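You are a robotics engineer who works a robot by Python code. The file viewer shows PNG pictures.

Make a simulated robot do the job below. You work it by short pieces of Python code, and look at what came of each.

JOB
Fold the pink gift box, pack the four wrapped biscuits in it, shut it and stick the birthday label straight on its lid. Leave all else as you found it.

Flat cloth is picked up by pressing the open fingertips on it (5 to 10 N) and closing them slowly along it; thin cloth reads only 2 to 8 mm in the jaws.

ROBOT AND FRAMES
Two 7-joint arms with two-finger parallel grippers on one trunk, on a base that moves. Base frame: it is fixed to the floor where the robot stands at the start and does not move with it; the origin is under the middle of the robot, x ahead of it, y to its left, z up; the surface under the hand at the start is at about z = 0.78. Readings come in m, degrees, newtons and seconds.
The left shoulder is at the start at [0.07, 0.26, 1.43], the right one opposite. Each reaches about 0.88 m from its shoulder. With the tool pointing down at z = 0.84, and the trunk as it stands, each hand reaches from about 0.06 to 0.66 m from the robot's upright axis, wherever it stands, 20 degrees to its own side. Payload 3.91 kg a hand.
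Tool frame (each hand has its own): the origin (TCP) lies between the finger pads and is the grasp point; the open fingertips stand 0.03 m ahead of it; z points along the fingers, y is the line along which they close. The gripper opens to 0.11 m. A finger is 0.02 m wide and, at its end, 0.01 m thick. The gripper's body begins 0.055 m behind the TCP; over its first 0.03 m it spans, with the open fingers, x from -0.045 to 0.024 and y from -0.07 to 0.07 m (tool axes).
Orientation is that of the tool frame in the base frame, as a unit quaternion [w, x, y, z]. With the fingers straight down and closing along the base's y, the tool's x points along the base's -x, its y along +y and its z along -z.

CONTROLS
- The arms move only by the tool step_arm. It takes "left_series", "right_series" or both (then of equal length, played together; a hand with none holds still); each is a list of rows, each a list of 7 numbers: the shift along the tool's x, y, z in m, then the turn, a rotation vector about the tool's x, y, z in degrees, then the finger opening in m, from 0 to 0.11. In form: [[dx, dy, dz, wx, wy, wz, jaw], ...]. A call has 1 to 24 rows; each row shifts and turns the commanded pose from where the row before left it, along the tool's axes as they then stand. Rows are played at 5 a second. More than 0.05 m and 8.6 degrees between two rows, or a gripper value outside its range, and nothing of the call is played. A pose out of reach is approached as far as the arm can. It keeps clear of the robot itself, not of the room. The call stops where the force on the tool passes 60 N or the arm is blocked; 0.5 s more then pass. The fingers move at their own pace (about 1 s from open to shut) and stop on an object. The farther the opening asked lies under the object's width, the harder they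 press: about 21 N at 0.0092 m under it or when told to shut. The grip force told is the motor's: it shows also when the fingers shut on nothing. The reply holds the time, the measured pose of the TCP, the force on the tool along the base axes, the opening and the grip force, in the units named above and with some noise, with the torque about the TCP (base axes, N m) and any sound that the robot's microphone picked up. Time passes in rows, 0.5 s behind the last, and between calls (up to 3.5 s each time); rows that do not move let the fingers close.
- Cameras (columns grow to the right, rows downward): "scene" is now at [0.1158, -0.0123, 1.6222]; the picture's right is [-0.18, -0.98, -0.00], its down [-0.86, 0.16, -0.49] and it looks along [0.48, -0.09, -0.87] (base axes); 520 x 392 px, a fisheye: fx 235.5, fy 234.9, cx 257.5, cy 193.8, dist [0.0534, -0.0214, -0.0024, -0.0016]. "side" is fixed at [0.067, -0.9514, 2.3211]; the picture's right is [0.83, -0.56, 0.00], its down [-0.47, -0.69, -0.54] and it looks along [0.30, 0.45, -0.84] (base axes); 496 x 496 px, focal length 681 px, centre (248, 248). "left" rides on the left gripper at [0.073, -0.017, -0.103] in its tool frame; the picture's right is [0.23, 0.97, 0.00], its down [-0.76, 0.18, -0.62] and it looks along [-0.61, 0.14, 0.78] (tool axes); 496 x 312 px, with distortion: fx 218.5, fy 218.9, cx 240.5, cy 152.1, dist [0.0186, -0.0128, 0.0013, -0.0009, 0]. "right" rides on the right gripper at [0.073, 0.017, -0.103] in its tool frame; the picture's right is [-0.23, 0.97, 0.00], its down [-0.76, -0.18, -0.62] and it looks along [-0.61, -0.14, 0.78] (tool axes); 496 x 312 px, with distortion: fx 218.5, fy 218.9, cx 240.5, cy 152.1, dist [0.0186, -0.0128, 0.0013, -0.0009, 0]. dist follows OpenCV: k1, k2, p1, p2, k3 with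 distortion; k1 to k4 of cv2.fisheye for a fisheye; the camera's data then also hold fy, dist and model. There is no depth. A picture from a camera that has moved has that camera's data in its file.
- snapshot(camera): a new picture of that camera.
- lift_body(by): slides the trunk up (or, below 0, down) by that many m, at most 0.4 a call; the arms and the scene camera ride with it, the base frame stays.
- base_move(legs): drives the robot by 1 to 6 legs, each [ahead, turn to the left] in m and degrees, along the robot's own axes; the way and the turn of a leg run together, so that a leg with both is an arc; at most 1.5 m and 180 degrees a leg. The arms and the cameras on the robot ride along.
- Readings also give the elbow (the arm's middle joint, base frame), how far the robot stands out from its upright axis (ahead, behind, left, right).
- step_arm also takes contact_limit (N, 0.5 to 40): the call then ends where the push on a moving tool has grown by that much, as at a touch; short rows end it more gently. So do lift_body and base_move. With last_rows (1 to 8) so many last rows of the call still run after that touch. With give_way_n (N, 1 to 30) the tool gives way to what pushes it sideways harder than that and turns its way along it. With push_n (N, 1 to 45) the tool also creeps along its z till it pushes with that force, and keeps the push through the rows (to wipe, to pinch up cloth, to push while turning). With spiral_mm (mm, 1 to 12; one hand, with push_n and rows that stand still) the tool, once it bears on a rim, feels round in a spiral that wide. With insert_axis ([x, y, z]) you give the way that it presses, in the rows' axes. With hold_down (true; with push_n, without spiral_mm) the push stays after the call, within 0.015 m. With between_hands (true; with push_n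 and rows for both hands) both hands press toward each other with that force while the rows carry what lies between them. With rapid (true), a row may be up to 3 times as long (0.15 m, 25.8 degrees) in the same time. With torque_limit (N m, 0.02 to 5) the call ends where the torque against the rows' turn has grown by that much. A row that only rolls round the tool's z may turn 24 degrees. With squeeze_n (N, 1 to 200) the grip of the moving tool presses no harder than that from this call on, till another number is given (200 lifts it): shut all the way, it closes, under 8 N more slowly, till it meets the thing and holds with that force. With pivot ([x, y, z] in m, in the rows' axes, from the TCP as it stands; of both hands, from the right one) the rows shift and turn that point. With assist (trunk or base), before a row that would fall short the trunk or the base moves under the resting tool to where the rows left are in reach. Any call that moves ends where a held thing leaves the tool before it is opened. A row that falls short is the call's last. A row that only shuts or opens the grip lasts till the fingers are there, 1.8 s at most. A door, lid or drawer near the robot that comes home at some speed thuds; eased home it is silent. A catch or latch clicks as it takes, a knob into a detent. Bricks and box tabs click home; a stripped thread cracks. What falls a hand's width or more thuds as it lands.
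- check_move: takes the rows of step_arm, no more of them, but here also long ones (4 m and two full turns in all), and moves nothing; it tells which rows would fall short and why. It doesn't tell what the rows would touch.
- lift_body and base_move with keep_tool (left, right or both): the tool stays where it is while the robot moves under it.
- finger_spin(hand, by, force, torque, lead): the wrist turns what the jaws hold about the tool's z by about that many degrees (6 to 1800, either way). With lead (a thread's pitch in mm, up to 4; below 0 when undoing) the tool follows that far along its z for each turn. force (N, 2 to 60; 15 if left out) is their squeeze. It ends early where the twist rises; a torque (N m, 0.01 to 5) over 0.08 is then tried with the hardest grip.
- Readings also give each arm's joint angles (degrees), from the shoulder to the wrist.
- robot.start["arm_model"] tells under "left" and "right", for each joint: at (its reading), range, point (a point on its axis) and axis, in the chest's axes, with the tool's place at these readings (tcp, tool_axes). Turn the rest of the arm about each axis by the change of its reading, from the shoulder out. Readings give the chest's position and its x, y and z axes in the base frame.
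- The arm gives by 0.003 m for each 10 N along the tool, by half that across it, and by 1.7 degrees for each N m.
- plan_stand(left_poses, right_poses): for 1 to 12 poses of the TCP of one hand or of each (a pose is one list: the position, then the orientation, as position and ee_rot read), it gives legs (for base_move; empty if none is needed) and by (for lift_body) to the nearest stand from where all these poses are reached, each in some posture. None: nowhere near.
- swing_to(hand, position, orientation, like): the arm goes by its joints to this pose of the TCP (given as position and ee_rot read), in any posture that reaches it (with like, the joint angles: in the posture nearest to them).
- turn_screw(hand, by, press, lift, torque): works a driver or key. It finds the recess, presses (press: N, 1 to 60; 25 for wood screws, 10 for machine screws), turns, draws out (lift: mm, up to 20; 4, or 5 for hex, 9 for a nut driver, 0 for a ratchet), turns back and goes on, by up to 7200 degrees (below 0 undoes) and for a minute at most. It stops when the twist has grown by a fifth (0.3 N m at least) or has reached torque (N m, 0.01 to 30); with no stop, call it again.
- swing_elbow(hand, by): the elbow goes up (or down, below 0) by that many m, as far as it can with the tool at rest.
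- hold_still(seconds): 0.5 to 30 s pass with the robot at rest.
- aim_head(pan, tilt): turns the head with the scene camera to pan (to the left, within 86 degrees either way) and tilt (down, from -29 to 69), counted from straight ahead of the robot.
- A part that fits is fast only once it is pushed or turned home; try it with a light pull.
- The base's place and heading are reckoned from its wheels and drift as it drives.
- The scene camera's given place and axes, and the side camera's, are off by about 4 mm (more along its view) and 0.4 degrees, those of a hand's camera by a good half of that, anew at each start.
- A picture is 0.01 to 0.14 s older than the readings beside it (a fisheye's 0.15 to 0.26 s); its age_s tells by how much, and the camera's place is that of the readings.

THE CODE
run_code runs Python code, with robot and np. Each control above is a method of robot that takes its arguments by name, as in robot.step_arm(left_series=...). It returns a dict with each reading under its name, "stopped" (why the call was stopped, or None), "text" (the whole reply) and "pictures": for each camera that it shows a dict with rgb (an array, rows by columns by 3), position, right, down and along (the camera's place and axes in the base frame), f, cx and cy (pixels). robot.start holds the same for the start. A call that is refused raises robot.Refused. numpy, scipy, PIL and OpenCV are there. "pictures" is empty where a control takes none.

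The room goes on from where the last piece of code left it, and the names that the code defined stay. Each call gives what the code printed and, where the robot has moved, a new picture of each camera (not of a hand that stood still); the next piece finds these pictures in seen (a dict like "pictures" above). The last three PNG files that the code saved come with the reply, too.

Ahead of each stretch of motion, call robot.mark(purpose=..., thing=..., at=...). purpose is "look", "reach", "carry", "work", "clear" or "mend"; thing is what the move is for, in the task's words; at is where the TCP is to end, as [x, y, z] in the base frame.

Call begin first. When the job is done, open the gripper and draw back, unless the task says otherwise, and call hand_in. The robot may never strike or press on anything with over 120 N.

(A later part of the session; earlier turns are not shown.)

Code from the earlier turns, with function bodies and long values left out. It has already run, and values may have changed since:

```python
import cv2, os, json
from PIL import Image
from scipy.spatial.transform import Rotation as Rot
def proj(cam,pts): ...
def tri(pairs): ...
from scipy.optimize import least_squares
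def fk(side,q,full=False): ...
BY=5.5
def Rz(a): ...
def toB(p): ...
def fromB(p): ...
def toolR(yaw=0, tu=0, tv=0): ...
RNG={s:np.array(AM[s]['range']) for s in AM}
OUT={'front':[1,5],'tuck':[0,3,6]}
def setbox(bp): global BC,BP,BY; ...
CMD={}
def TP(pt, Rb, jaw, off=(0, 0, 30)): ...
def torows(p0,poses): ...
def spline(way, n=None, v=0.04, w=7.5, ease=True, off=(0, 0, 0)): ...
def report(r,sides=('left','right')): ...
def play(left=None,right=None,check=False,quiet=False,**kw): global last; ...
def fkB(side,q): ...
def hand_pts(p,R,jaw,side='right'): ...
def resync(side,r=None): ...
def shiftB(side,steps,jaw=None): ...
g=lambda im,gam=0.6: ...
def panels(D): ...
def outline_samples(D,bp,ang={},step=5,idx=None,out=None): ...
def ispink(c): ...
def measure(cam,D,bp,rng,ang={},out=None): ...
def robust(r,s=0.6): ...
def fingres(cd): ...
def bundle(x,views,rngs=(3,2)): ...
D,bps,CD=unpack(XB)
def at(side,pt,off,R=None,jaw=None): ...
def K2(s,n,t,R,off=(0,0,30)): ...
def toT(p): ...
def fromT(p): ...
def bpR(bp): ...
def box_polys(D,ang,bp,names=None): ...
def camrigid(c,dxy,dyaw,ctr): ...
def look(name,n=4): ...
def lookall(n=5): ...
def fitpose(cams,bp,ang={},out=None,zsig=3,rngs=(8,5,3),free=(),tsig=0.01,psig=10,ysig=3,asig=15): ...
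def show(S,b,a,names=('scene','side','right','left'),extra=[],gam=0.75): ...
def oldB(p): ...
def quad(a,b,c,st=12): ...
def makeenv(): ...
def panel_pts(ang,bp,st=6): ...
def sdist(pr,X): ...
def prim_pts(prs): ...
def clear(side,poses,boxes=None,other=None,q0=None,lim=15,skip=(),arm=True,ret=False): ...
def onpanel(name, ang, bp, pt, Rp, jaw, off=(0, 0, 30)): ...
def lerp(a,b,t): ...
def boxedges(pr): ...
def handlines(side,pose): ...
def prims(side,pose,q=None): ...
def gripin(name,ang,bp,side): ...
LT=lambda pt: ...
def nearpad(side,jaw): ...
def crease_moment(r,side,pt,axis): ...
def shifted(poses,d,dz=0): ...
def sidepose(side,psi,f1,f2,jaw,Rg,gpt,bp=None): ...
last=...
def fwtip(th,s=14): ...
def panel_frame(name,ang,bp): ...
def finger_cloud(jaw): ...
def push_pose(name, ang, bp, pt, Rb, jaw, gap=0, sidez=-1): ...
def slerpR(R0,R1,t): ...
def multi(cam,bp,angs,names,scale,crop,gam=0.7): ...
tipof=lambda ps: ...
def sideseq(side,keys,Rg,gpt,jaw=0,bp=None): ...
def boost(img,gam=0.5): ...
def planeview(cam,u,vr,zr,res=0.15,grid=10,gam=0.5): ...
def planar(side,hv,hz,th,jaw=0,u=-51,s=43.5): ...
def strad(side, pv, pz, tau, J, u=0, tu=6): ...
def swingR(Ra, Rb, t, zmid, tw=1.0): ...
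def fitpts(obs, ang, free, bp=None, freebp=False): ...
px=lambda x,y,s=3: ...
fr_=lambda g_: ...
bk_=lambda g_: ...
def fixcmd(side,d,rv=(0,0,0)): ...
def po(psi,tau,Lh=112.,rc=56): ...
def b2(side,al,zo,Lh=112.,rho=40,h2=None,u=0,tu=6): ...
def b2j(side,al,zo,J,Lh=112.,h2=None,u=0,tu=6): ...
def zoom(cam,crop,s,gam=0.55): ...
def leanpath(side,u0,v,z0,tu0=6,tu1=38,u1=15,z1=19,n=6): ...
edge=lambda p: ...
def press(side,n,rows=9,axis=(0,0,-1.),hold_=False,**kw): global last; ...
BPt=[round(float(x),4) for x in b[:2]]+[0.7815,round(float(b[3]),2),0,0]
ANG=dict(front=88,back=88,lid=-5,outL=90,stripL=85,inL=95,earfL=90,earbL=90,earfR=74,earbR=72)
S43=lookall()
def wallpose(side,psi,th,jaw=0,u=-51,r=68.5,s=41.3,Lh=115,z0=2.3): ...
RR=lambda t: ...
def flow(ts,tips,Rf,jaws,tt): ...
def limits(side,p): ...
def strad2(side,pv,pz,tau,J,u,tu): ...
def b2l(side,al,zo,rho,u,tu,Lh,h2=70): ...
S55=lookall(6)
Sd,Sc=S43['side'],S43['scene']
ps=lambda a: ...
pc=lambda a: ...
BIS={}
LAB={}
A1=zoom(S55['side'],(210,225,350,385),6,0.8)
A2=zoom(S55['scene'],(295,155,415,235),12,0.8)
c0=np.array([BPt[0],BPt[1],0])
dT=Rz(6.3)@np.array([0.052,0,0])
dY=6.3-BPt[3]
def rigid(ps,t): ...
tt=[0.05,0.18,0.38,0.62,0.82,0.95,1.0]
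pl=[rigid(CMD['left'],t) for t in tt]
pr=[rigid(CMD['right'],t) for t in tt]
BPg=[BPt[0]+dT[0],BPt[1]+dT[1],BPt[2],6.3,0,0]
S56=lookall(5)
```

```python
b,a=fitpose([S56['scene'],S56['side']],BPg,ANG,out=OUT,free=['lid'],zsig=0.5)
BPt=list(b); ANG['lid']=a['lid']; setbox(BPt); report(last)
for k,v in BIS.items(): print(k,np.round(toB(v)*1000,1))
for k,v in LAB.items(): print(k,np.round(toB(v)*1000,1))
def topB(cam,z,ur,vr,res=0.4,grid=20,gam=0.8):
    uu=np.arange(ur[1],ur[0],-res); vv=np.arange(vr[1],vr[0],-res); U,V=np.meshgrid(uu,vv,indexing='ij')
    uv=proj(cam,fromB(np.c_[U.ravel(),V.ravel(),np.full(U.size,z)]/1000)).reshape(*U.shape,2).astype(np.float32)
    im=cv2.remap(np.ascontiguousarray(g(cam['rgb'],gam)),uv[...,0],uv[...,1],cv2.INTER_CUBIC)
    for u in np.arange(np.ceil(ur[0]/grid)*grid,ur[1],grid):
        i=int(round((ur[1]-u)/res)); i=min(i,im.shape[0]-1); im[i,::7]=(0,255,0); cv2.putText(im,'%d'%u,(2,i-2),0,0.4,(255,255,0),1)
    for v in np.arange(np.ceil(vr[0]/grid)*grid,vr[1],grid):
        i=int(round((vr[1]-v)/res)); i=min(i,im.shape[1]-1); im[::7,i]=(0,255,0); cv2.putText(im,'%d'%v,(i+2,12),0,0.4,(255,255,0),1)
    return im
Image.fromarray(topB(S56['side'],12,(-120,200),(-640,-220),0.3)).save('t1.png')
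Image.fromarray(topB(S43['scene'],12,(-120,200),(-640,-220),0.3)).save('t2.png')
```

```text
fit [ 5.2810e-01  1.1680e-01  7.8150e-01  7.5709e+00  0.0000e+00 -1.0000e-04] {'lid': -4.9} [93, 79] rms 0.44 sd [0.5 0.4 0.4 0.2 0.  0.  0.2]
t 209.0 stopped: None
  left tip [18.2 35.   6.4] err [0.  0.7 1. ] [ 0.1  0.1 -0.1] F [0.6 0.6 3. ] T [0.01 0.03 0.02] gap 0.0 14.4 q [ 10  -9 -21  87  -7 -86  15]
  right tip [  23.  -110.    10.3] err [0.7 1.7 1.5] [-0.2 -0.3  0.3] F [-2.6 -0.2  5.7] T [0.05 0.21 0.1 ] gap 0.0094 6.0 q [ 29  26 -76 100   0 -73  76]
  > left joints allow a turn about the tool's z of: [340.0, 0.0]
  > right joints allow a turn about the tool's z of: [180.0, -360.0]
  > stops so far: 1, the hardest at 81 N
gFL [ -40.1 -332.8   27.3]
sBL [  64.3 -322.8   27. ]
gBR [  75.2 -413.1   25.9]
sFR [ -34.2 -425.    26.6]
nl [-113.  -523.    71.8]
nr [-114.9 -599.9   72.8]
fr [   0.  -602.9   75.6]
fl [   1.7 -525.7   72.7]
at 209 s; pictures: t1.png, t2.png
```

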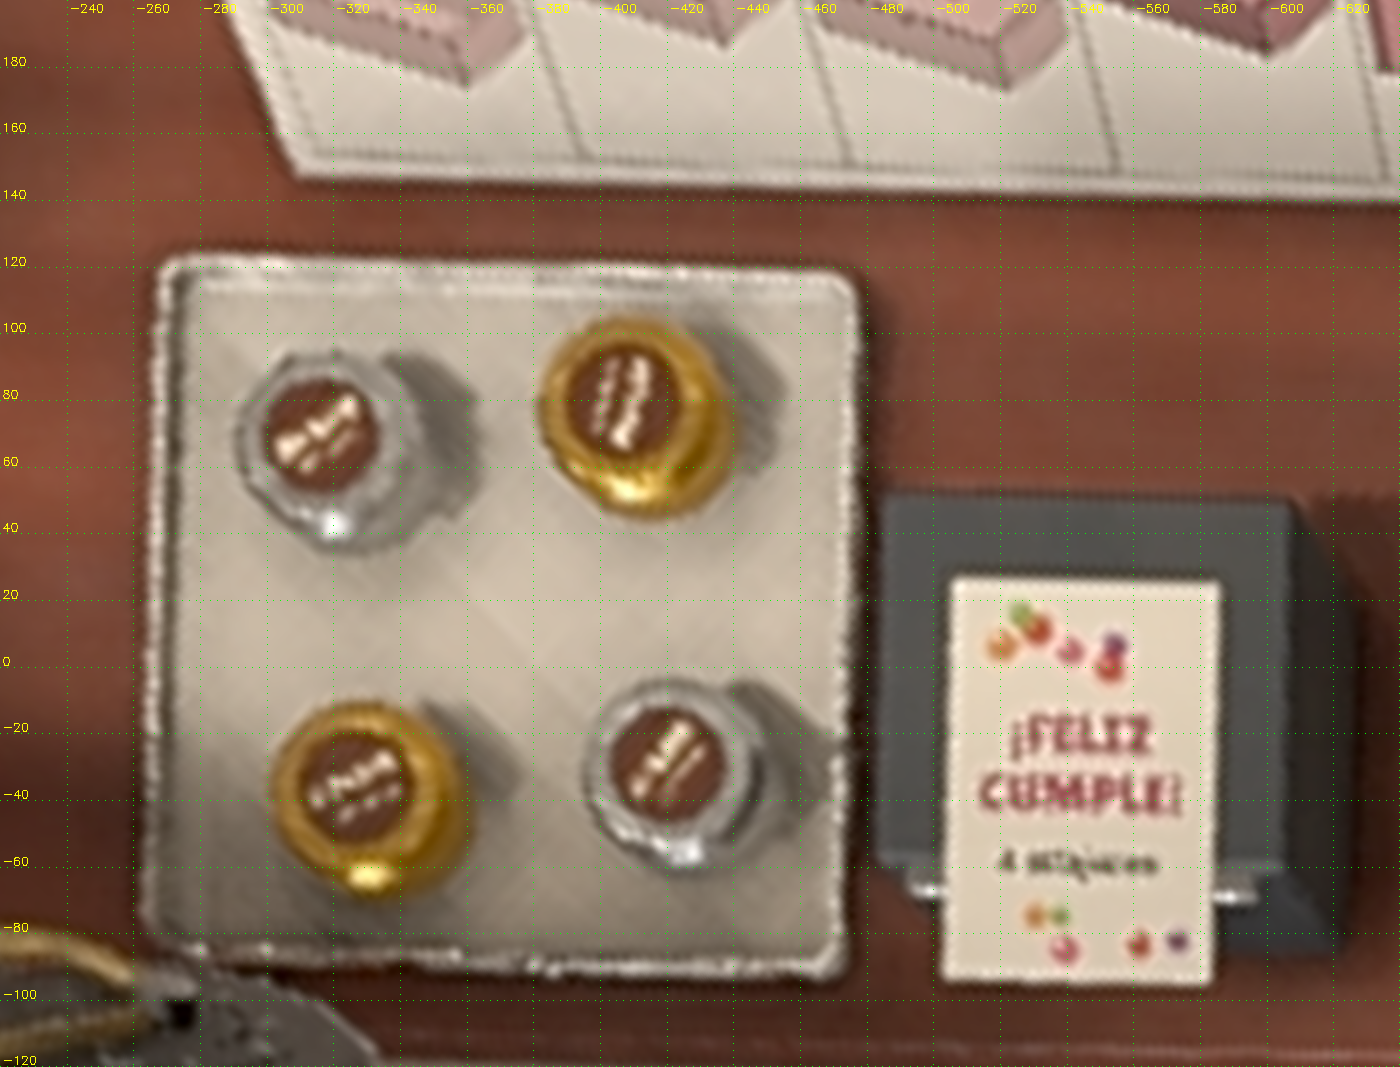

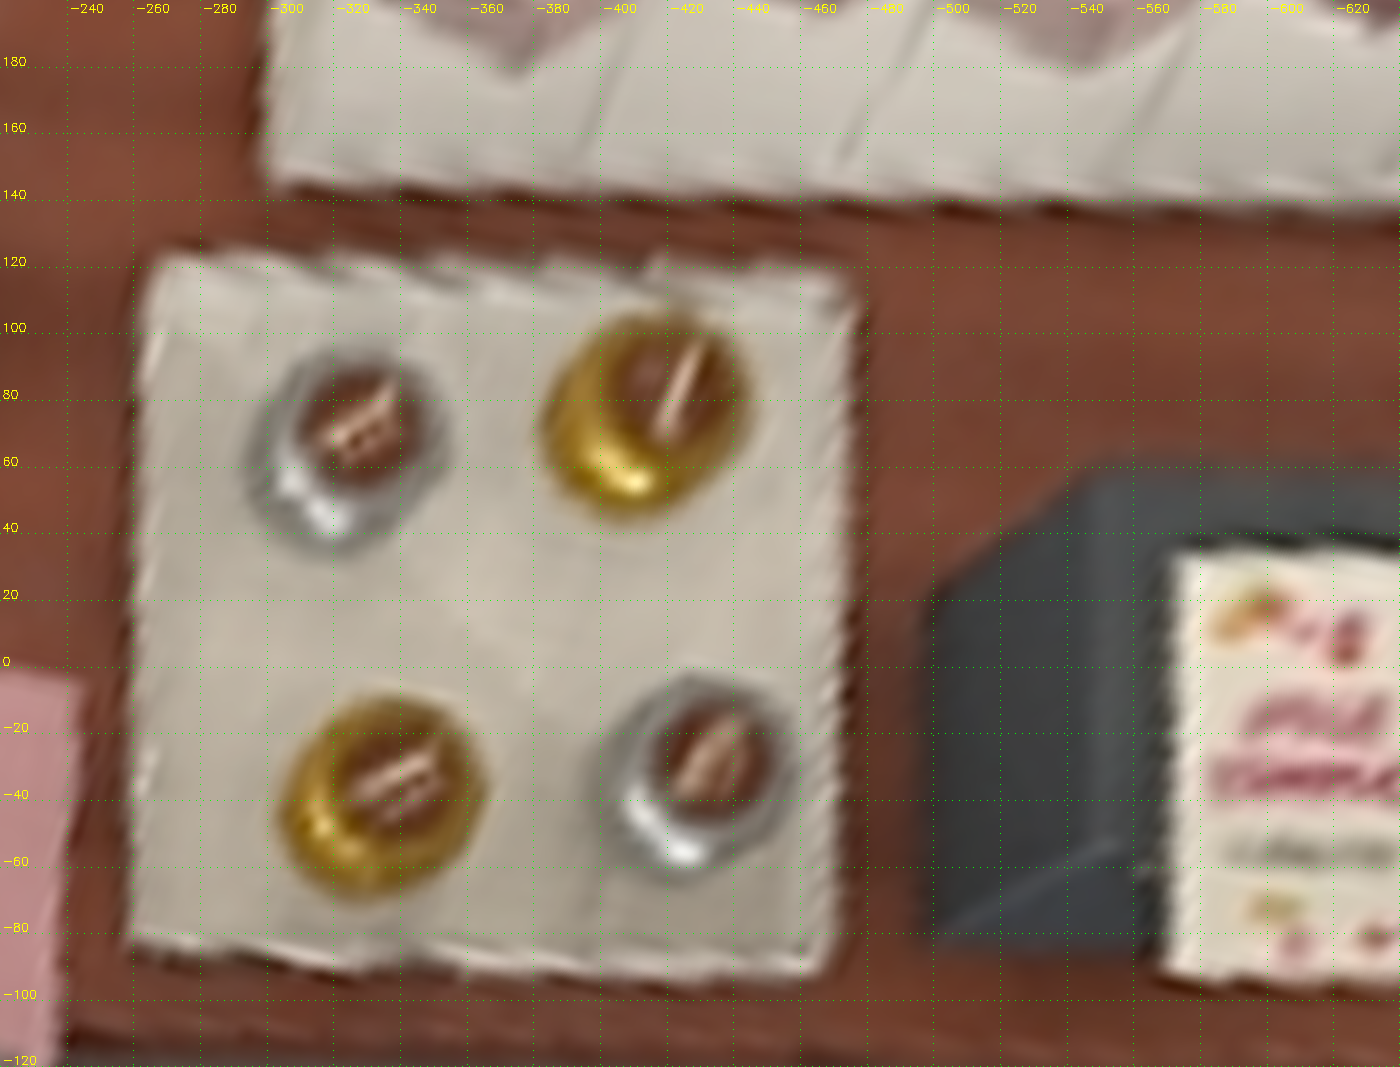

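```python
UB=D['W']+D['Hb']
def flapR(sv,lean=20):
    c,s=np.cos(np.radians(lean)),np.sin(np.radians(lean)); z=np.array([-c,-sv*s,0]); x=np.array([-s,sv*c,0]); return np.c_[x,np.cross(z,x),z]
def flapP(sv,ang,bp,jaw,s=88,d=27,back=0,lean=20,dn=0):
    R=flapR(sv,lean); return onpanel('dustL' if sv>0 else 'dustR',ang,bp,np.array([UB+s,sv*(102.5+d),dn])-back*R[:,2],R,jaw)
def angs(R):
    Rb=Rz(-BY)@R; return np.round(Rb[:,2],2),np.round(Rb[:,0],2)
readyL=flapP(1,ANG,BPt,30,back=75)
print(tipof(readyL),angs(readyL[1]))
BX=panel_pts(ANG,BPt)
RL0=Rz(-BY)@CMD['left'][1]; RLr=Rz(-BY)@readyL[1]; t0=tipof(CMD['left'])
wl=[CMD['left'],TP(t0+[-2,3,45],RL0,0),TP((5,65,130),slerpR(RL0,RLr,0.2),5),TP((15,130,215),slerpR(RL0,RLr,0.6),20),readyL]
RR0=Rz(-BY)@CMD['right'][1]; r0=tipof(CMD['right']); print(r0,angs(CMD['right'][1]))
BB={k:toB(v)*1000 for k,v in BIS.items()}
Rb12=toolR(0,12,0)
first='sBL'; b=BB[first]
open0=(CMD['right'][0],CMD['right'][1],0.027)
wr=[open0,TP(r0+[-4,0,35],RR0,27),TP(r0+[-10,-2,78],RR0,27),TP((5,-170,105),slerpR(RR0,Rb12,0.4),50),TP((b[0]-16,b[1]+25,75),Rb12,74),TP((b[0]-3,b[1],38),Rb12,74),TP((b[0]+1.5,b[1],8),Rb12,74)]
pr=spline(wr,v=0.03,off=(0,0,30)); pl=spline(wl,len(pr),off=(0,0,30))
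pr=[open0]+pr; pl=[CMD['left']]+pl
limits('left',pl);limits('right',pr)
qr=clear('right',pr,BX,other=pl,lim=14); ql=clear('left',pl,BX,other=pr,lim=14)
play(pl,pr,check=True)
for p in pr: print(np.round(tipof(p)),round(p[2]*1000))
```

```text
[ 91.19464538 155.15203838 221.99884051] (array([-0.1 , -0.34, -0.93]), array([-0.04,  0.94, -0.34]))
[  22.19445376 -111.7540502     8.73050661] (array([ 0.57, -0.01, -0.82]), array([-0.82,  0.  , -0.57]))
left 15 rows, max step 0.038 m 8.0 deg
right 15 rows, max step 0.034 m 5.4 deg
right 15 rows; near: f+/tray -3@14, f-/tray -3@14, F-/bisc -1@14, f+/bisc -1@13, F+/bisc -0@14, body/stripR 1@0, body/outR 2@0, body/inR 2@0, body/earfR 4@0, f+/base 4@0, f-/bisc 4@13, f-/table 5@0, f+/table 5@0, f+/inR 7@0, F+/inR 7@0, f+/stripR 8@2, F+/stripR 8@2, F-/outR 10@0, f-/outR 11@1, F-/stripR 11@0, f-/stripR 12@2, f-/base 13@0, f+/earbR 13@2, F+/earbR 13@0, F+/earfR 13@0, f+/earfR 13@0, F-/earfR 13@0, F-/earbR 14@0, f-/earbR 14@1, f-/earfR 14@1
   q end [ 14   0  11  86   1 -88 -14] min margin 12 max err 0.0000
left 15 rows; near: f+/base 2@0, f+/table 3@0, f-/base 4@0, f-/table 5@0, body/stripL 12@0, body/inL 13@0
   q end [  36  -14   11   93    3 -114  -90] min margin 0 max err 0.1920
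15 rows: right hand would fall short: row 10 (row 10: the arm would meet the robot's body; short by 0.02 m and 2.0 degrees; another posture of the arm reaches the last pose; with assist the robot looks for a place from which the rows are in reach)
[  22. -112.    9.] 27
[  21. -112.   22.] 27
[  18. -112.   46.] 27
[  13. -113.   78.] 27
[  11. -122.   94.] 31
[   7. -155.  104.] 45
[   5. -183.  105.] 54
[  10. -212.  102.] 61
[  20. -241.   96.] 67
[  33. -268.   88.] 71
[  45. -291.   79.] 74
[  54. -311.   63.] 74
[  62. -323.   37.] 74
[  65. -323.   17.] 74
[  66. -323.    8.] 74
at 209 s; pictures: scene, side
```

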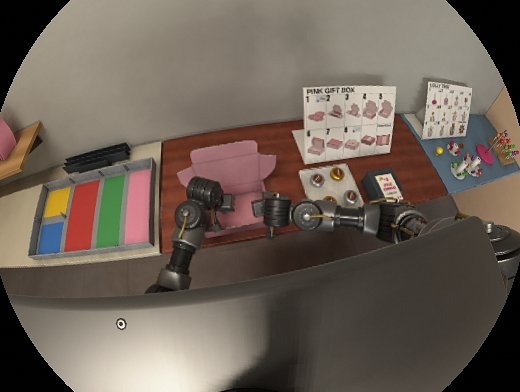

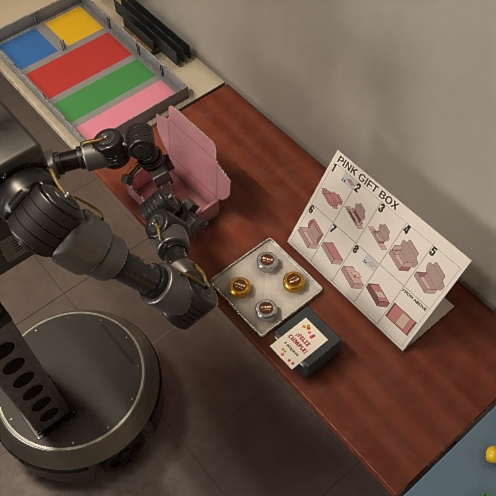

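```python
for s in ('left','right'):
    m=robot.start['arm_model'][s]
    print(s,[ (j['range']) for j in (m['joints'] if 'joints' in m else m)] if not isinstance(m,dict) or 'joints' in m else m.keys())
print(last['chest position'],last['trunk travel left (down, up)'] if 'trunk travel left (down, up)' in last else '')
for p,(q,e,m) in zip(pr,qr): print(np.round(tipof(p)),np.round(q),np.round(fkB('right',q)[2][3],3))
r=play(None,pr,check=True)
r=play(pl,None,check=True)
```

```text
left dict_keys(['at', 'range', 'point', 'axis', 'slides', 'tcp', 'tool_axes'])
right dict_keys(['at', 'range', 'point', 'axis', 'slides', 'tcp', 'tool_axes'])
[0.0625, 0.0707, 1.3399] [-0.85, 0.09]
[  22. -112.    9.] [ 28.  25. -75.  99.  -0. -73.  75.] [ 0.347 -0.296  1.031]
[  21. -112.   22.] [ 27.  25. -73. 101.  -1. -75.  75.] [ 0.344 -0.298  1.03 ]
[  18. -112.   46.] [ 25.  26. -68. 106.  -4. -79.  73.] [ 0.336 -0.3    1.026]
[  13. -113.   78.] [ 22.  25. -60. 112.  -8. -84.  70.] [ 0.321 -0.297  1.017]
[  11. -122.   94.] [ 16.  22. -49. 115. -11. -87.  62.] [ 0.291 -0.285  1.   ]
[   7. -155.  104.] [  5.  11. -26. 117. -12. -92.  39.] [ 0.228 -0.231  0.97 ]
[   5. -183.  105.] [  3.   4. -14. 117. -10. -96.  23.] [ 0.21  -0.195  0.964]
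[  10. -212.  102.] [  4.   1.  -7. 115.  -6. -99.  12.] [ 0.216 -0.174  0.965]
[  20. -241.   96.] [   7.   -1.   -1.  111.   -3. -102.    3.] [ 0.234 -0.167  0.968]
[  33. -268.   88.] [  10.   -1.    3.  106.   -1. -103.   -3.] [ 0.254 -0.167  0.973]
[  45. -291.   79.] [  12.   -0.    6.  102.    1. -102.   -8.] [ 0.27  -0.171  0.977]
[  54. -311.   63.] [ 13.   0.   9.  97.   1. -99. -12.] [ 0.277 -0.173  0.979]
[  62. -323.   37.] [ 14.   0.  11.  91.   2. -94. -14.] [ 0.281 -0.174  0.98 ]
[  65. -323.   17.] [ 14.   0.  11.  88.   2. -90. -14.] [ 0.281 -0.174  0.981]
[  66. -323.    8.] [ 14.   0.  11.  86.   1. -88. -14.] [ 0.281 -0.174  0.981]
15 rows: right hand would fall short: row 10 (row 10: the arm would meet the robot's body; short by 0.02 m and 2.0 degrees; another posture of the arm reaches the last pose; with assist the robot looks for a place from which the rows are in reach)
15 rows: every row is in reach
at 209 s; pictures: scene, side
```

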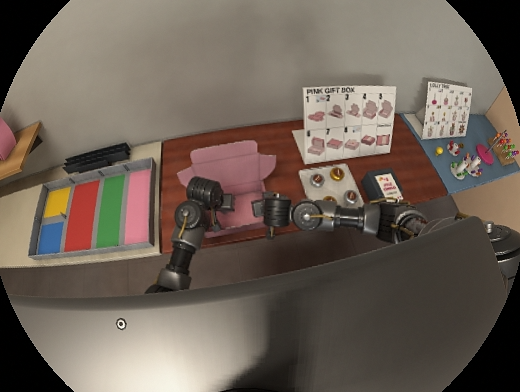

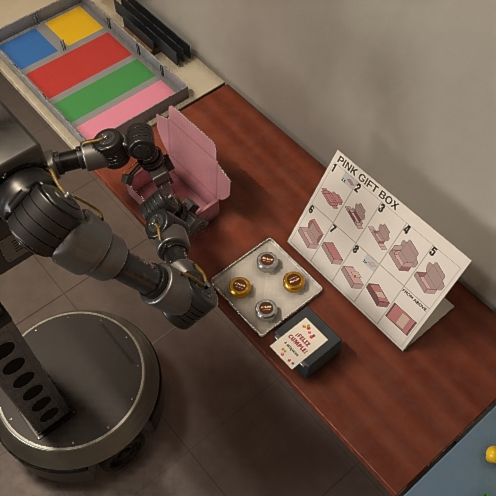

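```python
print(RNG['left'].T,RNG['right'].T)
def chk(side,poses,start=None):
    n=len(poses);k=int(np.ceil(n/24)); ii=list(range(n-1,-1,-k))[::-1]
    return robot.check_move(**{side+'_series':torows(CMD[side],[poses[i] for i in ii])})['text']
def to_first(name,Rb,Rmid=None,zt=9):
    b=BB[name]; Rmid=Rmid if Rmid is not None else slerpR(RR0,Rb,0.4); lz=Rb[:,2]/-Rb[2,2]
    wr=[open0,TP(r0+[-4,0,35],RR0,27),TP(r0+[-10,-2,78],RR0,27),TP((5,-170,100),Rmid,50),TP((b[0]-16,b[1]+25,70),slerpR(Rmid,Rb,0.8),74),TP((b[0]-2,b[1],38),Rb,74),TP((b[0]+6*lz[0],b[1],zt),Rb,74)]
    return [open0]+spline(wr,v=0.03,off=(0,0,30))
for name in BB:
    for tu in (12,20,26):
        print(name,tu,chk('right',to_first(name,toolR(0,tu,0)))[:150])
```

```text
[[ -66.  -23. -147.    2.  -84. -115. -172.]
 [ 170.  147.  147.  144.   84.  115.  172.]] [[ -66.  -23. -147.    2.  -84. -115. -172.]
 [ 170.  147.  147.  144.   84.  115.  172.]]
gFL 12 every row is in reach
gFL 20 right hand would fall short: row 14, 15 (row 14: the arm would meet the robot's body; short by 0.01 m and 0.0 degrees; another posture of the arm reac
gFL 26 right hand would fall short: row 13, 14, 15 (row 13: the arm would meet the robot's body; short by 0.033 m and 1.0 degrees; another posture of the arm
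sBL 12 every row is in reach
sBL 20 every row is in reach
sBL 26 every row is in reach
gBR 12 every row is in reach
gBR 20 every row is in reach
gBR 26 every row is in reach
sFR 12 every row is in reach
sFR 20 every row is in reach
sFR 26 right hand would fall short: row 17, 18 (row 17: the arm would meet the robot's body; short by 0.02 m and 0.0 degrees; another posture of the arm reac
at 209 s; pictures: scene, side
```

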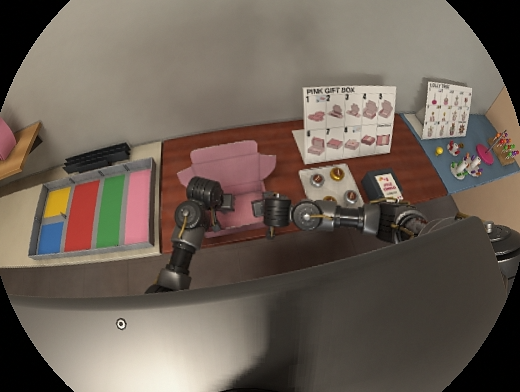

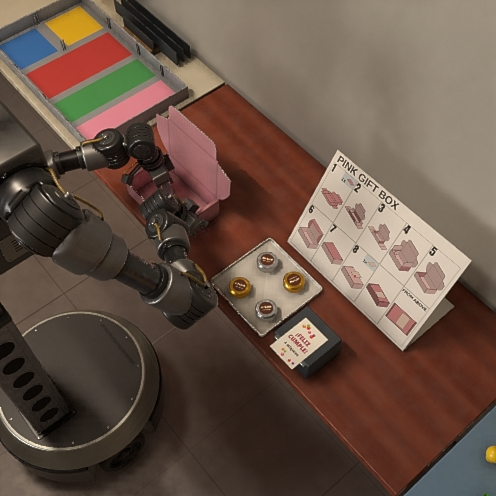

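```python
def to_first(name,Rb,Rmid,um=5,dz=0,zt=8.5,du=0):
    b=BB[name]; lz=Rb[:,2]/-Rb[2,2]
    wr=[open0,TP(r0+[-4,0,35],RR0,27),TP(r0+[-6,-2,74],RR0,27),TP((um+du,-175,92+dz),Rmid,50),TP((b[0]-10+du,b[1]+30,62+dz),slerpR(Rmid,Rb,0.85),74),TP((b[0]-2,b[1],36),Rb,74),TP((b[0]+6*lz[0],b[1],zt),Rb,74)]
    return [open0]+spline(wr,v=0.03,off=(0,0,30))
for yaw in (0,-15,15):
  for tm in (12,24):
    for um in (10,30):
        print(yaw,tm,um,[chk('right',to_first('sBL',toolR(0,12,0),toolR(yaw,tm,0),um,dz,du=du))[:42][-12:] for dz,du in ((0,0),(15,0),(30,0),(15,-15),(30,-30))])
```

```text
0 12 10 [' is in reach', 'ow 10, 11, 1', 'ow 9, 10, 11', 'ow 9, 10, 11', 'ow 9, 10, 11']
0 12 30 [' is in reach', 'ow 11, 12, 1', 'ow 9, 10, 11', 'ow 10, 11, 1', 'ow 9, 10, 11']
0 24 10 [' is in reach', ' is in reach', 'ow 9, 10 (ro', ' is in reach', 'ow 9, 10, 11']
0 24 30 [' is in reach', ' is in reach', 'ow 10 (row 1', ' is in reach', 'ow 9, 10 (ro']
-15 12 10 [' is in reach', ' is in reach', 'ow 13, 14, 1', 'ow 13, 14 (r', 'ow 12, 13, 1']
-15 12 30 [' is in reach', ' is in reach', 'ow 13, 14, 1', 'ow 13, 14 (r', 'ow 12, 13, 1']
-15 24 10 [' is in reach', ' is in reach', 'ow 12 (row 1', ' is in reach', 'ow 11, 12 (r']
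-15 24 30 [' is in reach', ' is in reach', 'ow 11 (row 1', ' is in reach', 'ow 11, 12 (r']
15 12 10 ['ow 9, 10 (ro', 'ow 9, 10 (ro', 'ow 9, 10 (ro', 'ow 9, 10 (ro', 'ow 9, 10, 11']
15 12 30 ['ow 10, 11 (r', 'ow 9, 10 (ro', 'ow 9, 10 (ro', 'ow 9, 10 (ro', 'ow 9, 10 (ro']
15 24 10 [' is in reach', ' is in reach', 'ow 9, 10, 11', ' is in reach', 'ow 9, 10, 11']
15 24 30 [' is in reach', ' is in reach', 'ow 10, 11 (r', ' is in reach', 'ow 9, 10, 11']
at 209 s; pictures: scene, side
```

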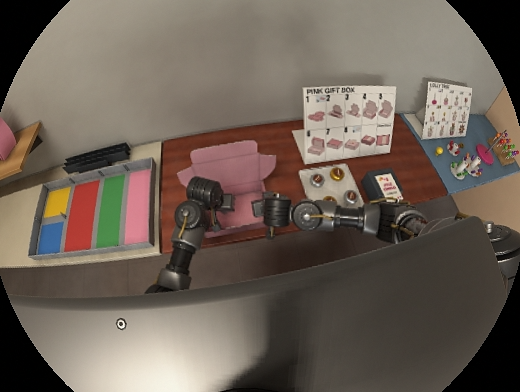

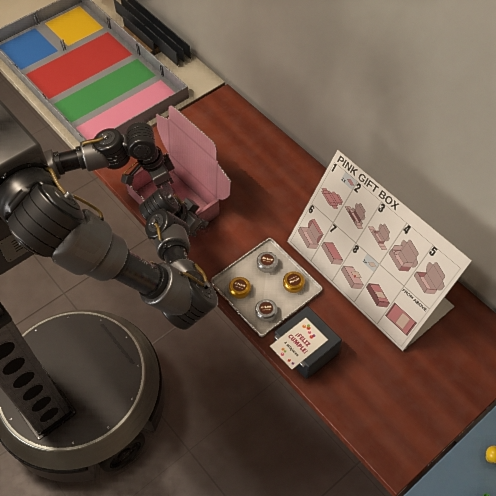

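```python
YW={'sBL':-32,'gBR':-27,'gFL':-32,'sFR':-55}; DEST={'sBL':(37,42),'gBR':(37,-42),'gFL':(-24,42),'sFR':(-24,-42)}
Rpick=lambda n:Rz(YW[n])@toolR(0,13,0); Rplace=toolR(0,13,0)
# tool point that sits at the biscuit's centre: 8 mm behind the fingertips
OFFB=(0,0,22.5)
def atB(uv,z,R,j): return TP((uv[0],uv[1],z),R,j,off=OFFB)
def to_first(name,dz=0,du=0):
    b=BB[name]; Rb=Rpick(name); Rm=slerpR(RR0,Rb,0.45)
    wr=[open0,TP(r0+[-4,0,35],RR0,27),TP(r0+[-6,-2,74],RR0,27),TP((12+du,-175,95+dz),Rm,50),atB((b[0]-10+du,b[1]+28),74+dz,slerpR(Rm,Rb,0.9),74),atB(b,44,Rb,74),atB(b,15.5,Rb,74)]
    return [open0]+spline(wr,v=0.03,off=(0,0,30))
print([chk('right',to_first('sBL',dz,du))[:42][-12:] for dz,du in ((0,0),(15,0),(30,0),(15,-15),(30,-30))])
def cyc(n,dz=0):
    b=BB[n];d=DEST[n];Rb=Rpick(n)
    return [atB(b,70+dz,Rb,74),atB(b,15.5,Rb,74),atB(b,70+dz,Rb,74),atB((5,-170),105+dz,slerpR(Rb,Rplace,0.55),74),atB(d,95+dz,Rplace,74),atB(d,16,Rplace,74),atB(d,95+dz,Rplace,74),atB((5,-170),105+dz,slerpR(Rb,Rplace,0.55),74)]
pre=[TP(r0+[-6,-2,74],RR0,27),TP((12,-175,95),slerpR(RR0,Rpick('sBL'),0.45),50)]
for dz in (0,20):
  for n in BB: print(n,dz,chk('right',pre+cyc('sBL',dz)+cyc(n,dz))[:200])
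```

```text
[' is in reach', ' is in reach', ' is in reach', ' is in reach', ' is in reach']
gFL 0 right hand would fall short: row 7, 8, 9, 10, 15, 16, 17, 18 (row 7: the arm would meet the other arm; short by 0.079 m and 5.0 degrees; another posture of the arm reaches the last pose; with assist t
sBL 0 right hand would fall short: row 7, 8, 9, 10, 15, 16, 17, 18 (row 7: the arm would meet the other arm; short by 0.079 m and 5.0 degrees; another posture of the arm reaches the last pose; with assist t
gBR 0 right hand would fall short: row 7, 8, 9, 10 (row 7: the arm would meet the other arm; short by 0.079 m and 5.0 degrees; another posture of the arm reaches the last pose; with assist the robot looks f
sFR 0 right hand would fall short: row 7, 8, 9, 10 (row 7: the arm would meet the other arm; short by 0.079 m and 5.0 degrees; another posture of the arm reaches the last pose; with assist the robot looks f
gFL 20 right hand would fall short: row 7, 8, 9, 10, 15, 16, 17, 18 (row 7: the arm would meet the other arm; short by 0.078 m and 5.0 degrees; another posture of the arm reaches the last pose; with assist t
sBL 20 right hand would fall short: row 7, 8, 9, 10, 15, 16, 17, 18 (row 7: the arm would meet the other arm; short by 0.078 m and 5.0 degrees; another posture of the arm reaches the last pose; with assist t
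gBR 20 right hand would fall short: row 7, 8, 9, 10 (row 7: the arm would meet the other arm; short by 0.078 m and 5.0 degrees; another posture of the arm reaches the last pose; with assist the robot looks f
sFR 20 right hand would fall short: row 7, 8, 9, 10 (row 7: the arm would meet the other arm; short by 0.078 m and 5.0 degrees; another posture of the arm reaches the last pose; with assist the robot looks f
at 209 s; pictures: scene, side
```

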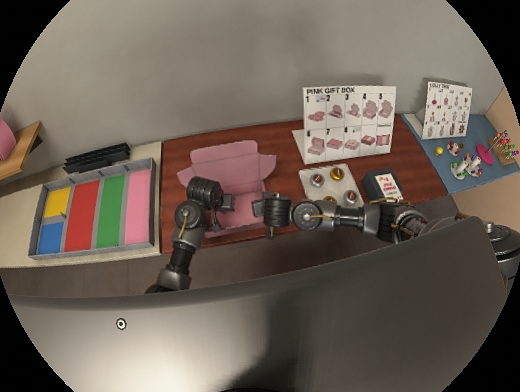

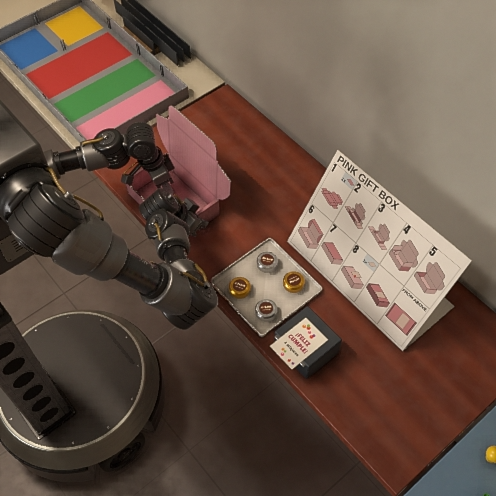

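```python
def flapseq(sv,lean=20,s=88,d=27,bp=None):
    bp=bp or BPt; k='dustL' if sv>0 else 'dustR'; o=[flapP(sv,ANG,bp,30,s,d,75,lean),flapP(sv,ANG,bp,30,s,d,0,lean)]
    for a in (24,48,72,96): o.append(flapP(sv,{**ANG,k:a},bp,0,s,d,0,lean))
    for b in (12,25,38,52): o.append(flapP(sv,{**ANG,k:96,'lid':b+1.5},bp,0,s,d,0,lean))
    o.append(flapP(sv,{**ANG,k:96,'lid':53.5},bp,30,s,d,60,lean))
    return o
def chk2(pl,pr):
    n=max(len(pl),len(pr)); pl=list(pl)+[pl[-1]]*(n-len(pl)); pr=list(pr)+[pr[-1]]*(n-len(pr))
    k=int(np.ceil(n/24)); ii=list(range(n-1,-1,-k))[::-1]
    return robot.check_move(left_series=torows(CMD['left'],[pl[i] for i in ii]),right_series=torows(CMD['right'],[pr[i] for i in ii]))['text']
for lean in (15,20,30,40):
    fl=flapseq(1,lean); fr=flapseq(-1,lean)
    RLr=Rz(-BY)@fl[0][1]
    L_=[TP(t0+[-2,3,45],RL0,0),TP((5,65,130),slerpR(RL0,RLr,0.2),5),TP((15,130,215),slerpR(RL0,RLr,0.6),20)]
    R_=pre+[atB(BB['sBL'],70,Rpick('sBL'),74)]
    print(lean,'L',chk2(L_+fl,R_)[:260])
    RRr=Rz(-BY)@fr[0][1]
    R2=pre+[TP((20,-170,190),slerpR(Rplace,RRr,0.5),30)]
    print(lean,'both',chk2(L_+fl,R2+fr)[:360])
```

```text
15 L left hand would fall short: row 9, 10, 11, 12, 13, 14 (row 9: joint 5, 7 at its end (1 is at the shoulder); short by 0.002 m and 3.0 degrees; another posture of the arm reaches the last pose; with assist the robot looks for a place from which the rows are in r
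15 both left hand would fall short: row 9, 10, 11, 12, 13, 14 (row 9: joint 5, 7 at its end (1 is at the shoulder); short by 0.002 m and 3.0 degrees; another posture of the arm reaches the last pose; with assist the robot looks for a place from which the rows are in reach)
right hand would fall short: row 3, 4, 5, 6, 7, 8, 9, 14 (row 3: the arm would meet the robot'
20 L left hand would fall short: row 9, 10, 11, 12, 13, 14 (row 9: joint 5, 7 at its end (1 is at the shoulder); short by 0.005 m and 6.0 degrees; another posture of the arm reaches the last pose; with assist the robot looks for a place from which the rows are in r
20 both left hand would fall short: row 9, 10, 11, 12, 13, 14 (row 9: joint 5, 7 at its end (1 is at the shoulder); short by 0.005 m and 6.0 degrees; another posture of the arm reaches the last pose; with assist the robot looks for a place from which the rows are in reach)
right hand would fall short: row 3, 4, 5, 6, 7, 8, 9, 14 (row 3: the arm would meet the robot'
30 L left hand would fall short: row 9, 10, 11, 12, 13, 14 (row 9: joint 5, 7 at its end (1 is at the shoulder); short by 0.008 m and 11.0 degrees; another posture of the arm reaches the last pose; with assist the robot looks for a place from which the rows are in 
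30 both left hand would fall short: row 9, 10, 11, 12, 13, 14 (row 9: joint 5, 7 at its end (1 is at the shoulder); short by 0.008 m and 11.0 degrees; another posture of the arm reaches the last pose; with assist the robot looks for a place from which the rows are in reach)
right hand would fall short: row 3, 4, 5, 6, 7, 8, 13, 14 (row 3: the arm would meet the robo
40 L left hand would fall short: row 9, 10, 11, 12, 13, 14 (row 9: joint 5, 7 at its end (1 is at the shoulder); short by 0.011 m and 13.0 degrees; another posture of the arm reaches the last pose; with assist the robot looks for a place from which the rows are in 
40 both left hand would fall short: row 9, 10, 11, 12, 13, 14 (row 9: joint 5, 7 at its end (1 is at the shoulder); short by 0.011 m and 13.0 degrees; another posture of the arm reaches the last pose; with assist the robot looks for a place from which the rows are in reach)
right hand would fall short: row 3, 4, 5, 6, 7, 12, 13, 14 (row 3: the arm would meet the rob
at 209 s; pictures: scene, side
```

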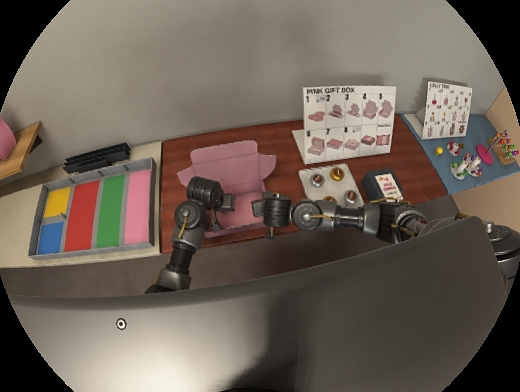

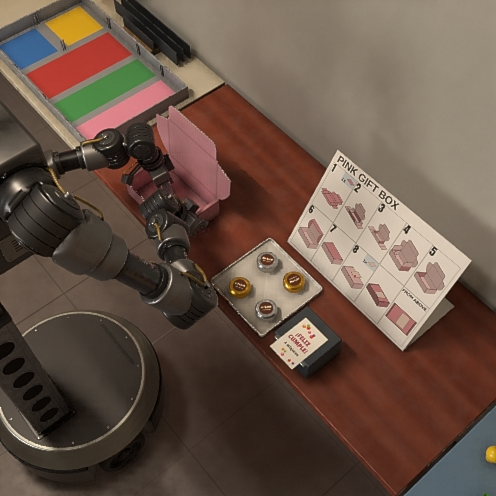

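```python
def flapR(sv,lean=20,cam=1):
    c,s=np.cos(np.radians(lean)),np.sin(np.radians(lean)); z=np.array([-c,-sv*s,0]); x=cam*np.array([-s,sv*c,0]); return np.c_[x,np.cross(z,x),z]
def flapP(sv,ang,bp,jaw,s=88,d=27,back=0,lean=20,dn=0,cam=1):
    R=flapR(sv,lean,cam); return onpanel('dustL' if sv>0 else 'dustR',ang,bp,np.array([UB+s,sv*(102.5+d),dn])-back*R[:,2],R,jaw)
def flapseq(sv,lean=20,cam=1,s=88,d=27,bp=None,bk=55):
    bp=bp or BPt; k='dustL' if sv>0 else 'dustR'; f=lambda A,j,b:flapP(sv,{**ANG,**A},bp,j,s,d,b,lean,0,cam)
    return [f({},30,bk),f({},30,0)]+[f({k:a},0,0) for a in (24,48,72,96)]+[f({k:96,'lid':b+1.5},0,0) for b in (12,25,38,52)]+[f({k:96,'lid':53.5},30,50)]
def iksw(side,pose,psi,q0,dch=(0,0,0),iters=40):
    # IK with the elbow at swivel angle psi (0 down, 90 out)
    ch=np.array(last['chest position'])+dch;A=np.array(last['chest axes']).T; p=A.T@(pose[0]-ch);R=A.T@pose[1]; sg=1 if side=='left' else -1
    def res(q):
        tp,tR,pts,_=fk(side,q,True); S_,E_,W_=pts[1],pts[3],pts[5]; n=(W_-S_)/np.linalg.norm(W_-S_)
        dn=np.array([0,0,-1.]);dn=dn-n*(dn@n);dn/=np.linalg.norm(dn); ou=sg*np.cross(n,dn); e=E_-S_
        a=np.arctan2(e@ou,e@dn)-np.radians(psi)
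        return np.r_[tp-p,0.3*Rot.from_matrix(R@tR.T).as_rotvec(),0.1*((a+np.pi)%(2*np.pi)-np.pi)]
    o=least_squares(res,q0,max_nfev=iters,x_scale=30); q=o.x; q=(q+180)%360-180
    return q,np.abs(o.fun).max()
qL=np.array(last['left_joint angles']);qR=np.array(last['right_joint angles'])
print(np.round(fk('left',qL,True)[2],3))
for lean,cam in ((20,1),(40,1),(40,-1),(60,-1)):
  sq=flapseq(1,lean,cam)
  for psi in (20,50,80):
    q=np.array([10,psi*0.6,-psi,95,0,-70,0.]); print(lean,cam,psi)
    for i in (0,1,3,5,7,9,10):
        q,e=iksw('left',sq[i],psi,q); print('   ',i,np.round(q).astype(int),'%.3f'%e)
```

```text
[[ 0.07   0.188  0.   ]
 [ 0.07   0.26   0.   ]
 [ 0.089  0.243 -0.111]
 [ 0.162  0.192 -0.362]
 [ 0.378  0.103 -0.354]
 [ 0.445  0.066 -0.341]
 [ 0.455  0.057 -0.394]]
20 1 20
    0 [  43    9  -37   82   74 -144 -124] 0.000
    1 [  42    7  -43   74   86 -141 -133] 0.000
    3 [  31    7  -42   99   71 -122  -64] 0.000
    5 [  27    4  -42  103   26 -115   24] 0.000
    7 [  15    3  -31  113  -98 -105  134] 0.000
    9 [   9    2  -45   89 -132 -153 -173] 0.000
    10 [   7    6  -54  102 -120 -148 -180] 0.000
20 1 50
    0 [  57   13  -26   67 -117  -32   47] 0.000
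    1 [  52   11  -27   64 -110  -37   41] 0.000
    3 [  46   13  -35   90 -112  -44  108] 0.000
    5 [  50    2  -44   85 -133  -57 -179] 0.000
    7 [ 37   3 -88 107 154 -71 -60] 0.000
    9 [  26   10 -110   94  110  -43   11] 0.000
    10 [  26    6 -119  101  125  -38   -1] 0.000
20 1 80
    0 [ 67  24 -59  77 -94  -8  49] 0.000
    1 [ 62  22 -61  73 -89 -11  46] 0.000
    3 [ 61  25 -66  96 -86 -28 111] 0.000
    5 [  63   11  -70   92 -105  -40  177] 0.000
    7 [  49    2  -96  107 -165  -72  -91] 0.000
    9 [  38    0 -135   88  139  -58    4] 0.000
    10 [  37   -4 -139   97  154  -48  -10] 0.000
40 1 20
    0 [  49    9   10   57 -126  -44   33] 0.000
    1 [  45    5   10   55 -118  -49   25] 0.000
    3 [  26    7   -4  104 -108  -57   83] 0.000
    5 [  19    5  -32  111  -39 -102   77] 0.000
    7 [  13    1  -40  102 -126 -134  170] 0.000
    9 [   9   -3  -42   59 -131  166 -156] 0.000
    10 [   6    2  -55   69 -120  174 -156] 0.000
40 1 50
    0 [  49   22  -20   69 -104  -16   31] 0.000
    1 [ 45  19 -23  66 -98 -19  27] 0.000
    3 [ 32  25 -32 108 -82 -45  88] 0.000
    5 [  39   18  -77  111   43 -102   40] 0.000
    7 [  30    8 -104  103  118  -51   -9] 0.000
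    9 [  23    4 -118   68  112  -32   28] 0.000
    10 [  22    0 -128   67  124  -34   23] 0.000
40 1 80
    0 [ 59  35 -56  78 -79   8  38] 0.000
    1 [ 56  31 -59  75 -74   5  37] 0.000
    3 [ 52  38 -68 110 -56 -36  97] 0.000
    5 [  58    8  -76  102 -120  -62 -158] 0.000
    7 [  48   17  -99  111  -56 -112  161] 0.000
    9 [  35    7 -104   79  -81 -144 -159] 0.000
    10 [  38    6 -118   88  -61 -142 -170] 0.000
40 -1 20
    0 [  42   14  -36   72   95 -160   32] 0.000
    1 [  42   10  -42   63  105 -162   25] 0.000
    3 [  27    9  -43  104  110 -117   83] 0.000
    5 [ 35  -7 -51  96 160 -72  77] 0.000
    7 [ 11   8 -76 107  90 -39 170] 0.000
    9 [   9    7  -87   77   89   -7 -156] 0.000
    10 [   9    7  -98   77  101  -10 -156] 0.000
40 -1 50
    0 [ 54  22 -70  62 118 173  31] 0.000
    1 [ 54  16 -78  50 126 167  27] 0.000
    3 [  41   19  -70  100  133 -129   88] 0.000
    5 [  39   19  -77  111   43 -102 -140] 0.000
    7 [  30    8 -104  103  118  -51  171] 0.000
    9 [  23    4 -118   68  112  -32 -152] 0.000
    10 [  22    0 -128   67  124  -34 -157] 0.000
40 -1 80
    0 [  67   21 -105   48  140  145   40] 0.000
    1 [  65   11 -117   32  152  134   46] 0.004
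    3 [  57   21  -97   98  150 -138   97] 0.000
    5 [  61   13 -114  106   97 -112 -158] 0.000
    7 [  44    0 -125   99  149  -62  161] 0.000
    9 [  31   -7 -147   55  138  -59 -160] 0.000
    10 [  27  -10 -152   55  151  -56 -171] 0.000
60 -1 20
    0 [ 42  17 -40  50 108 171   9] 0.000
    1 [ 47  13 -60  34 119 154   5] 0.000
    3 [  23    9  -35  100  145 -130   44] 0.000
    5 [ 21   2 -68 106 102 -57 147] 0.000
    7 [   9    9  -80   93   86  -15 -172] 0.000
    9 [  16   -6 -116   28  110  -25 -127] 0.010
    10 [  13   -6 -121   29  115  -26 -130] 0.019
60 -1 50
    0 [ 54  21 -85  34 131 131  16] 0.005
    1 [ 52  16 -85  34 137 136  21] 0.012
    3 [  33   19  -59   99  160 -137   55] 0.000
    5 [ 38   4 -92 102 134 -69 142] 0.000
    7 [  26    7 -110   86  111  -34 -169] 0.000
    9 [  22   -6 -136   31  120  -43 -135] 0.018
    10 [  18   -6 -140   32  126  -43 -140] 0.028
60 -1 80
    0 [  50   37  -50   69  -72   25 -156] 0.000
    1 [  49   33  -56   69  -64   23 -153] 0.000
    3 [  40   46  -75  114  -11  -33 -113] 0.000
    5 [  56   22 -102  114   -5  -97  -70] 0.000
    7 [  41   10 -101   94  -76 -134    5] 0.000
    9 [ 24  -4 -82  36 -92 180  52] 0.000
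    10 [  24   -4 -100   43  -80 -167   45] 0.000
at 209 s; pictures: none, as the robot has not moved
```

```python
for p in flapseq(1,20,1): print(np.round(tipof(p)),angs(p[1]))
tp,tR,pts,axs=fk('left',qL,True); print(np.round(axs,2)); print(ANG)
print(np.round(toB(fkB('left',qL)[2])*1000)); print(np.round(toB(fkB('right',qR)[2])*1000))
print(panels(D)['dustL'],panels(D)['lid'])
```

```text
[ 89. 148. 203.] (array([-0.1 , -0.34, -0.93]), array([-0.04,  0.94, -0.34]))
[ 83. 130. 152.] (array([-0.1 , -0.34, -0.93]), array([-0.04,  0.94, -0.34]))
[ 72. 127. 153.] (array([ 0.03, -0.31, -0.95]), array([-0.42,  0.86, -0.3 ]))
[ 63. 121. 154.] (array([ 0.15, -0.23, -0.96]), array([-0.73,  0.63, -0.26]))
[ 58. 111. 155.] (array([ 0.22, -0.11, -0.97]), array([-0.93,  0.29, -0.24]))
[ 57. 100. 155.] (array([ 0.23,  0.04, -0.97]), array([-0.97, -0.1 , -0.24]))
[ 29. 100. 145.] (array([ 0.53,  0.04, -0.85]), array([-0.84, -0.1 , -0.53]))
[ 12. 100. 133.] (array([ 0.71,  0.04, -0.71]), array([-0.7, -0.1, -0.7]))
[ -2. 100. 117.] (array([ 0.85,  0.04, -0.53]), array([-0.53, -0.1 , -0.84]))
[-12. 100.  98.] (array([ 0.95,  0.04, -0.31]), array([-0.31, -0.1 , -0.95]))
[-60.  98. 113.] (array([ 0.95,  0.04, -0.31]), array([-0.31, -0.1 , -0.95]))
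[[ 0.   -1.    0.  ]
 [ 0.99 -0.    0.17]
 [-0.17  0.15  0.97]
 [-0.38 -0.92  0.08]
 [-0.12  0.13  0.98]
 [-0.49 -0.87  0.06]
 [-0.18  0.16  0.97]]
{'front': 89, 'back': 88.5, 'lid': np.float64(-4.882663845928694), 'outL': 90, 'stripL': 85, 'inL': 95, 'earfL': 90, 'earbL': 90, 'earfR': 90, 'earbR': 90, 'outR': 90, 'stripR': 85, 'inR': 95}
[[-393.  202.  560.]
 [-391.  274.  560.]
 [-373.  257.  449.]
 [-301.  203.  198.]
 [ -87.  109.  206.]
 [ -21.   70.  220.]
 [ -11.   61.  166.]]
[[-403. -174.  560.]
 [-405. -246.  560.]
 [-356. -296.  470.]
 [-231. -387.  253.]
 [-132. -181.  200.]
 [-105. -109.  191.]
 [ -73. -110.  146.]]
('lid', (0, 102.5), (1, 0, 0), [(np.float64(136.9279287853268), 102.5), (np.float64(138.9279287853268), 113), (np.float64(146.9279287853268), 124), (np.float64(167.9279287853268), 143), (195, np.float64(155.91042766078627)), (np.float64(248.67298592116097), np.float64(155.91042766078627)), (np.float64(267.55106698902193), 102.5)]) ('back', (np.float64(134.9279287853268), 0), (0, -1, 0), [(np.float64(134.9279287853268), -102.5), (np.float64(273.40238336510896), -102.5), (np.float64(273.40238336510896), 102.5), (np.float64(134.9279287853268), 102.5)])
at 209 s; pictures: none, as the robot has not moved
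```

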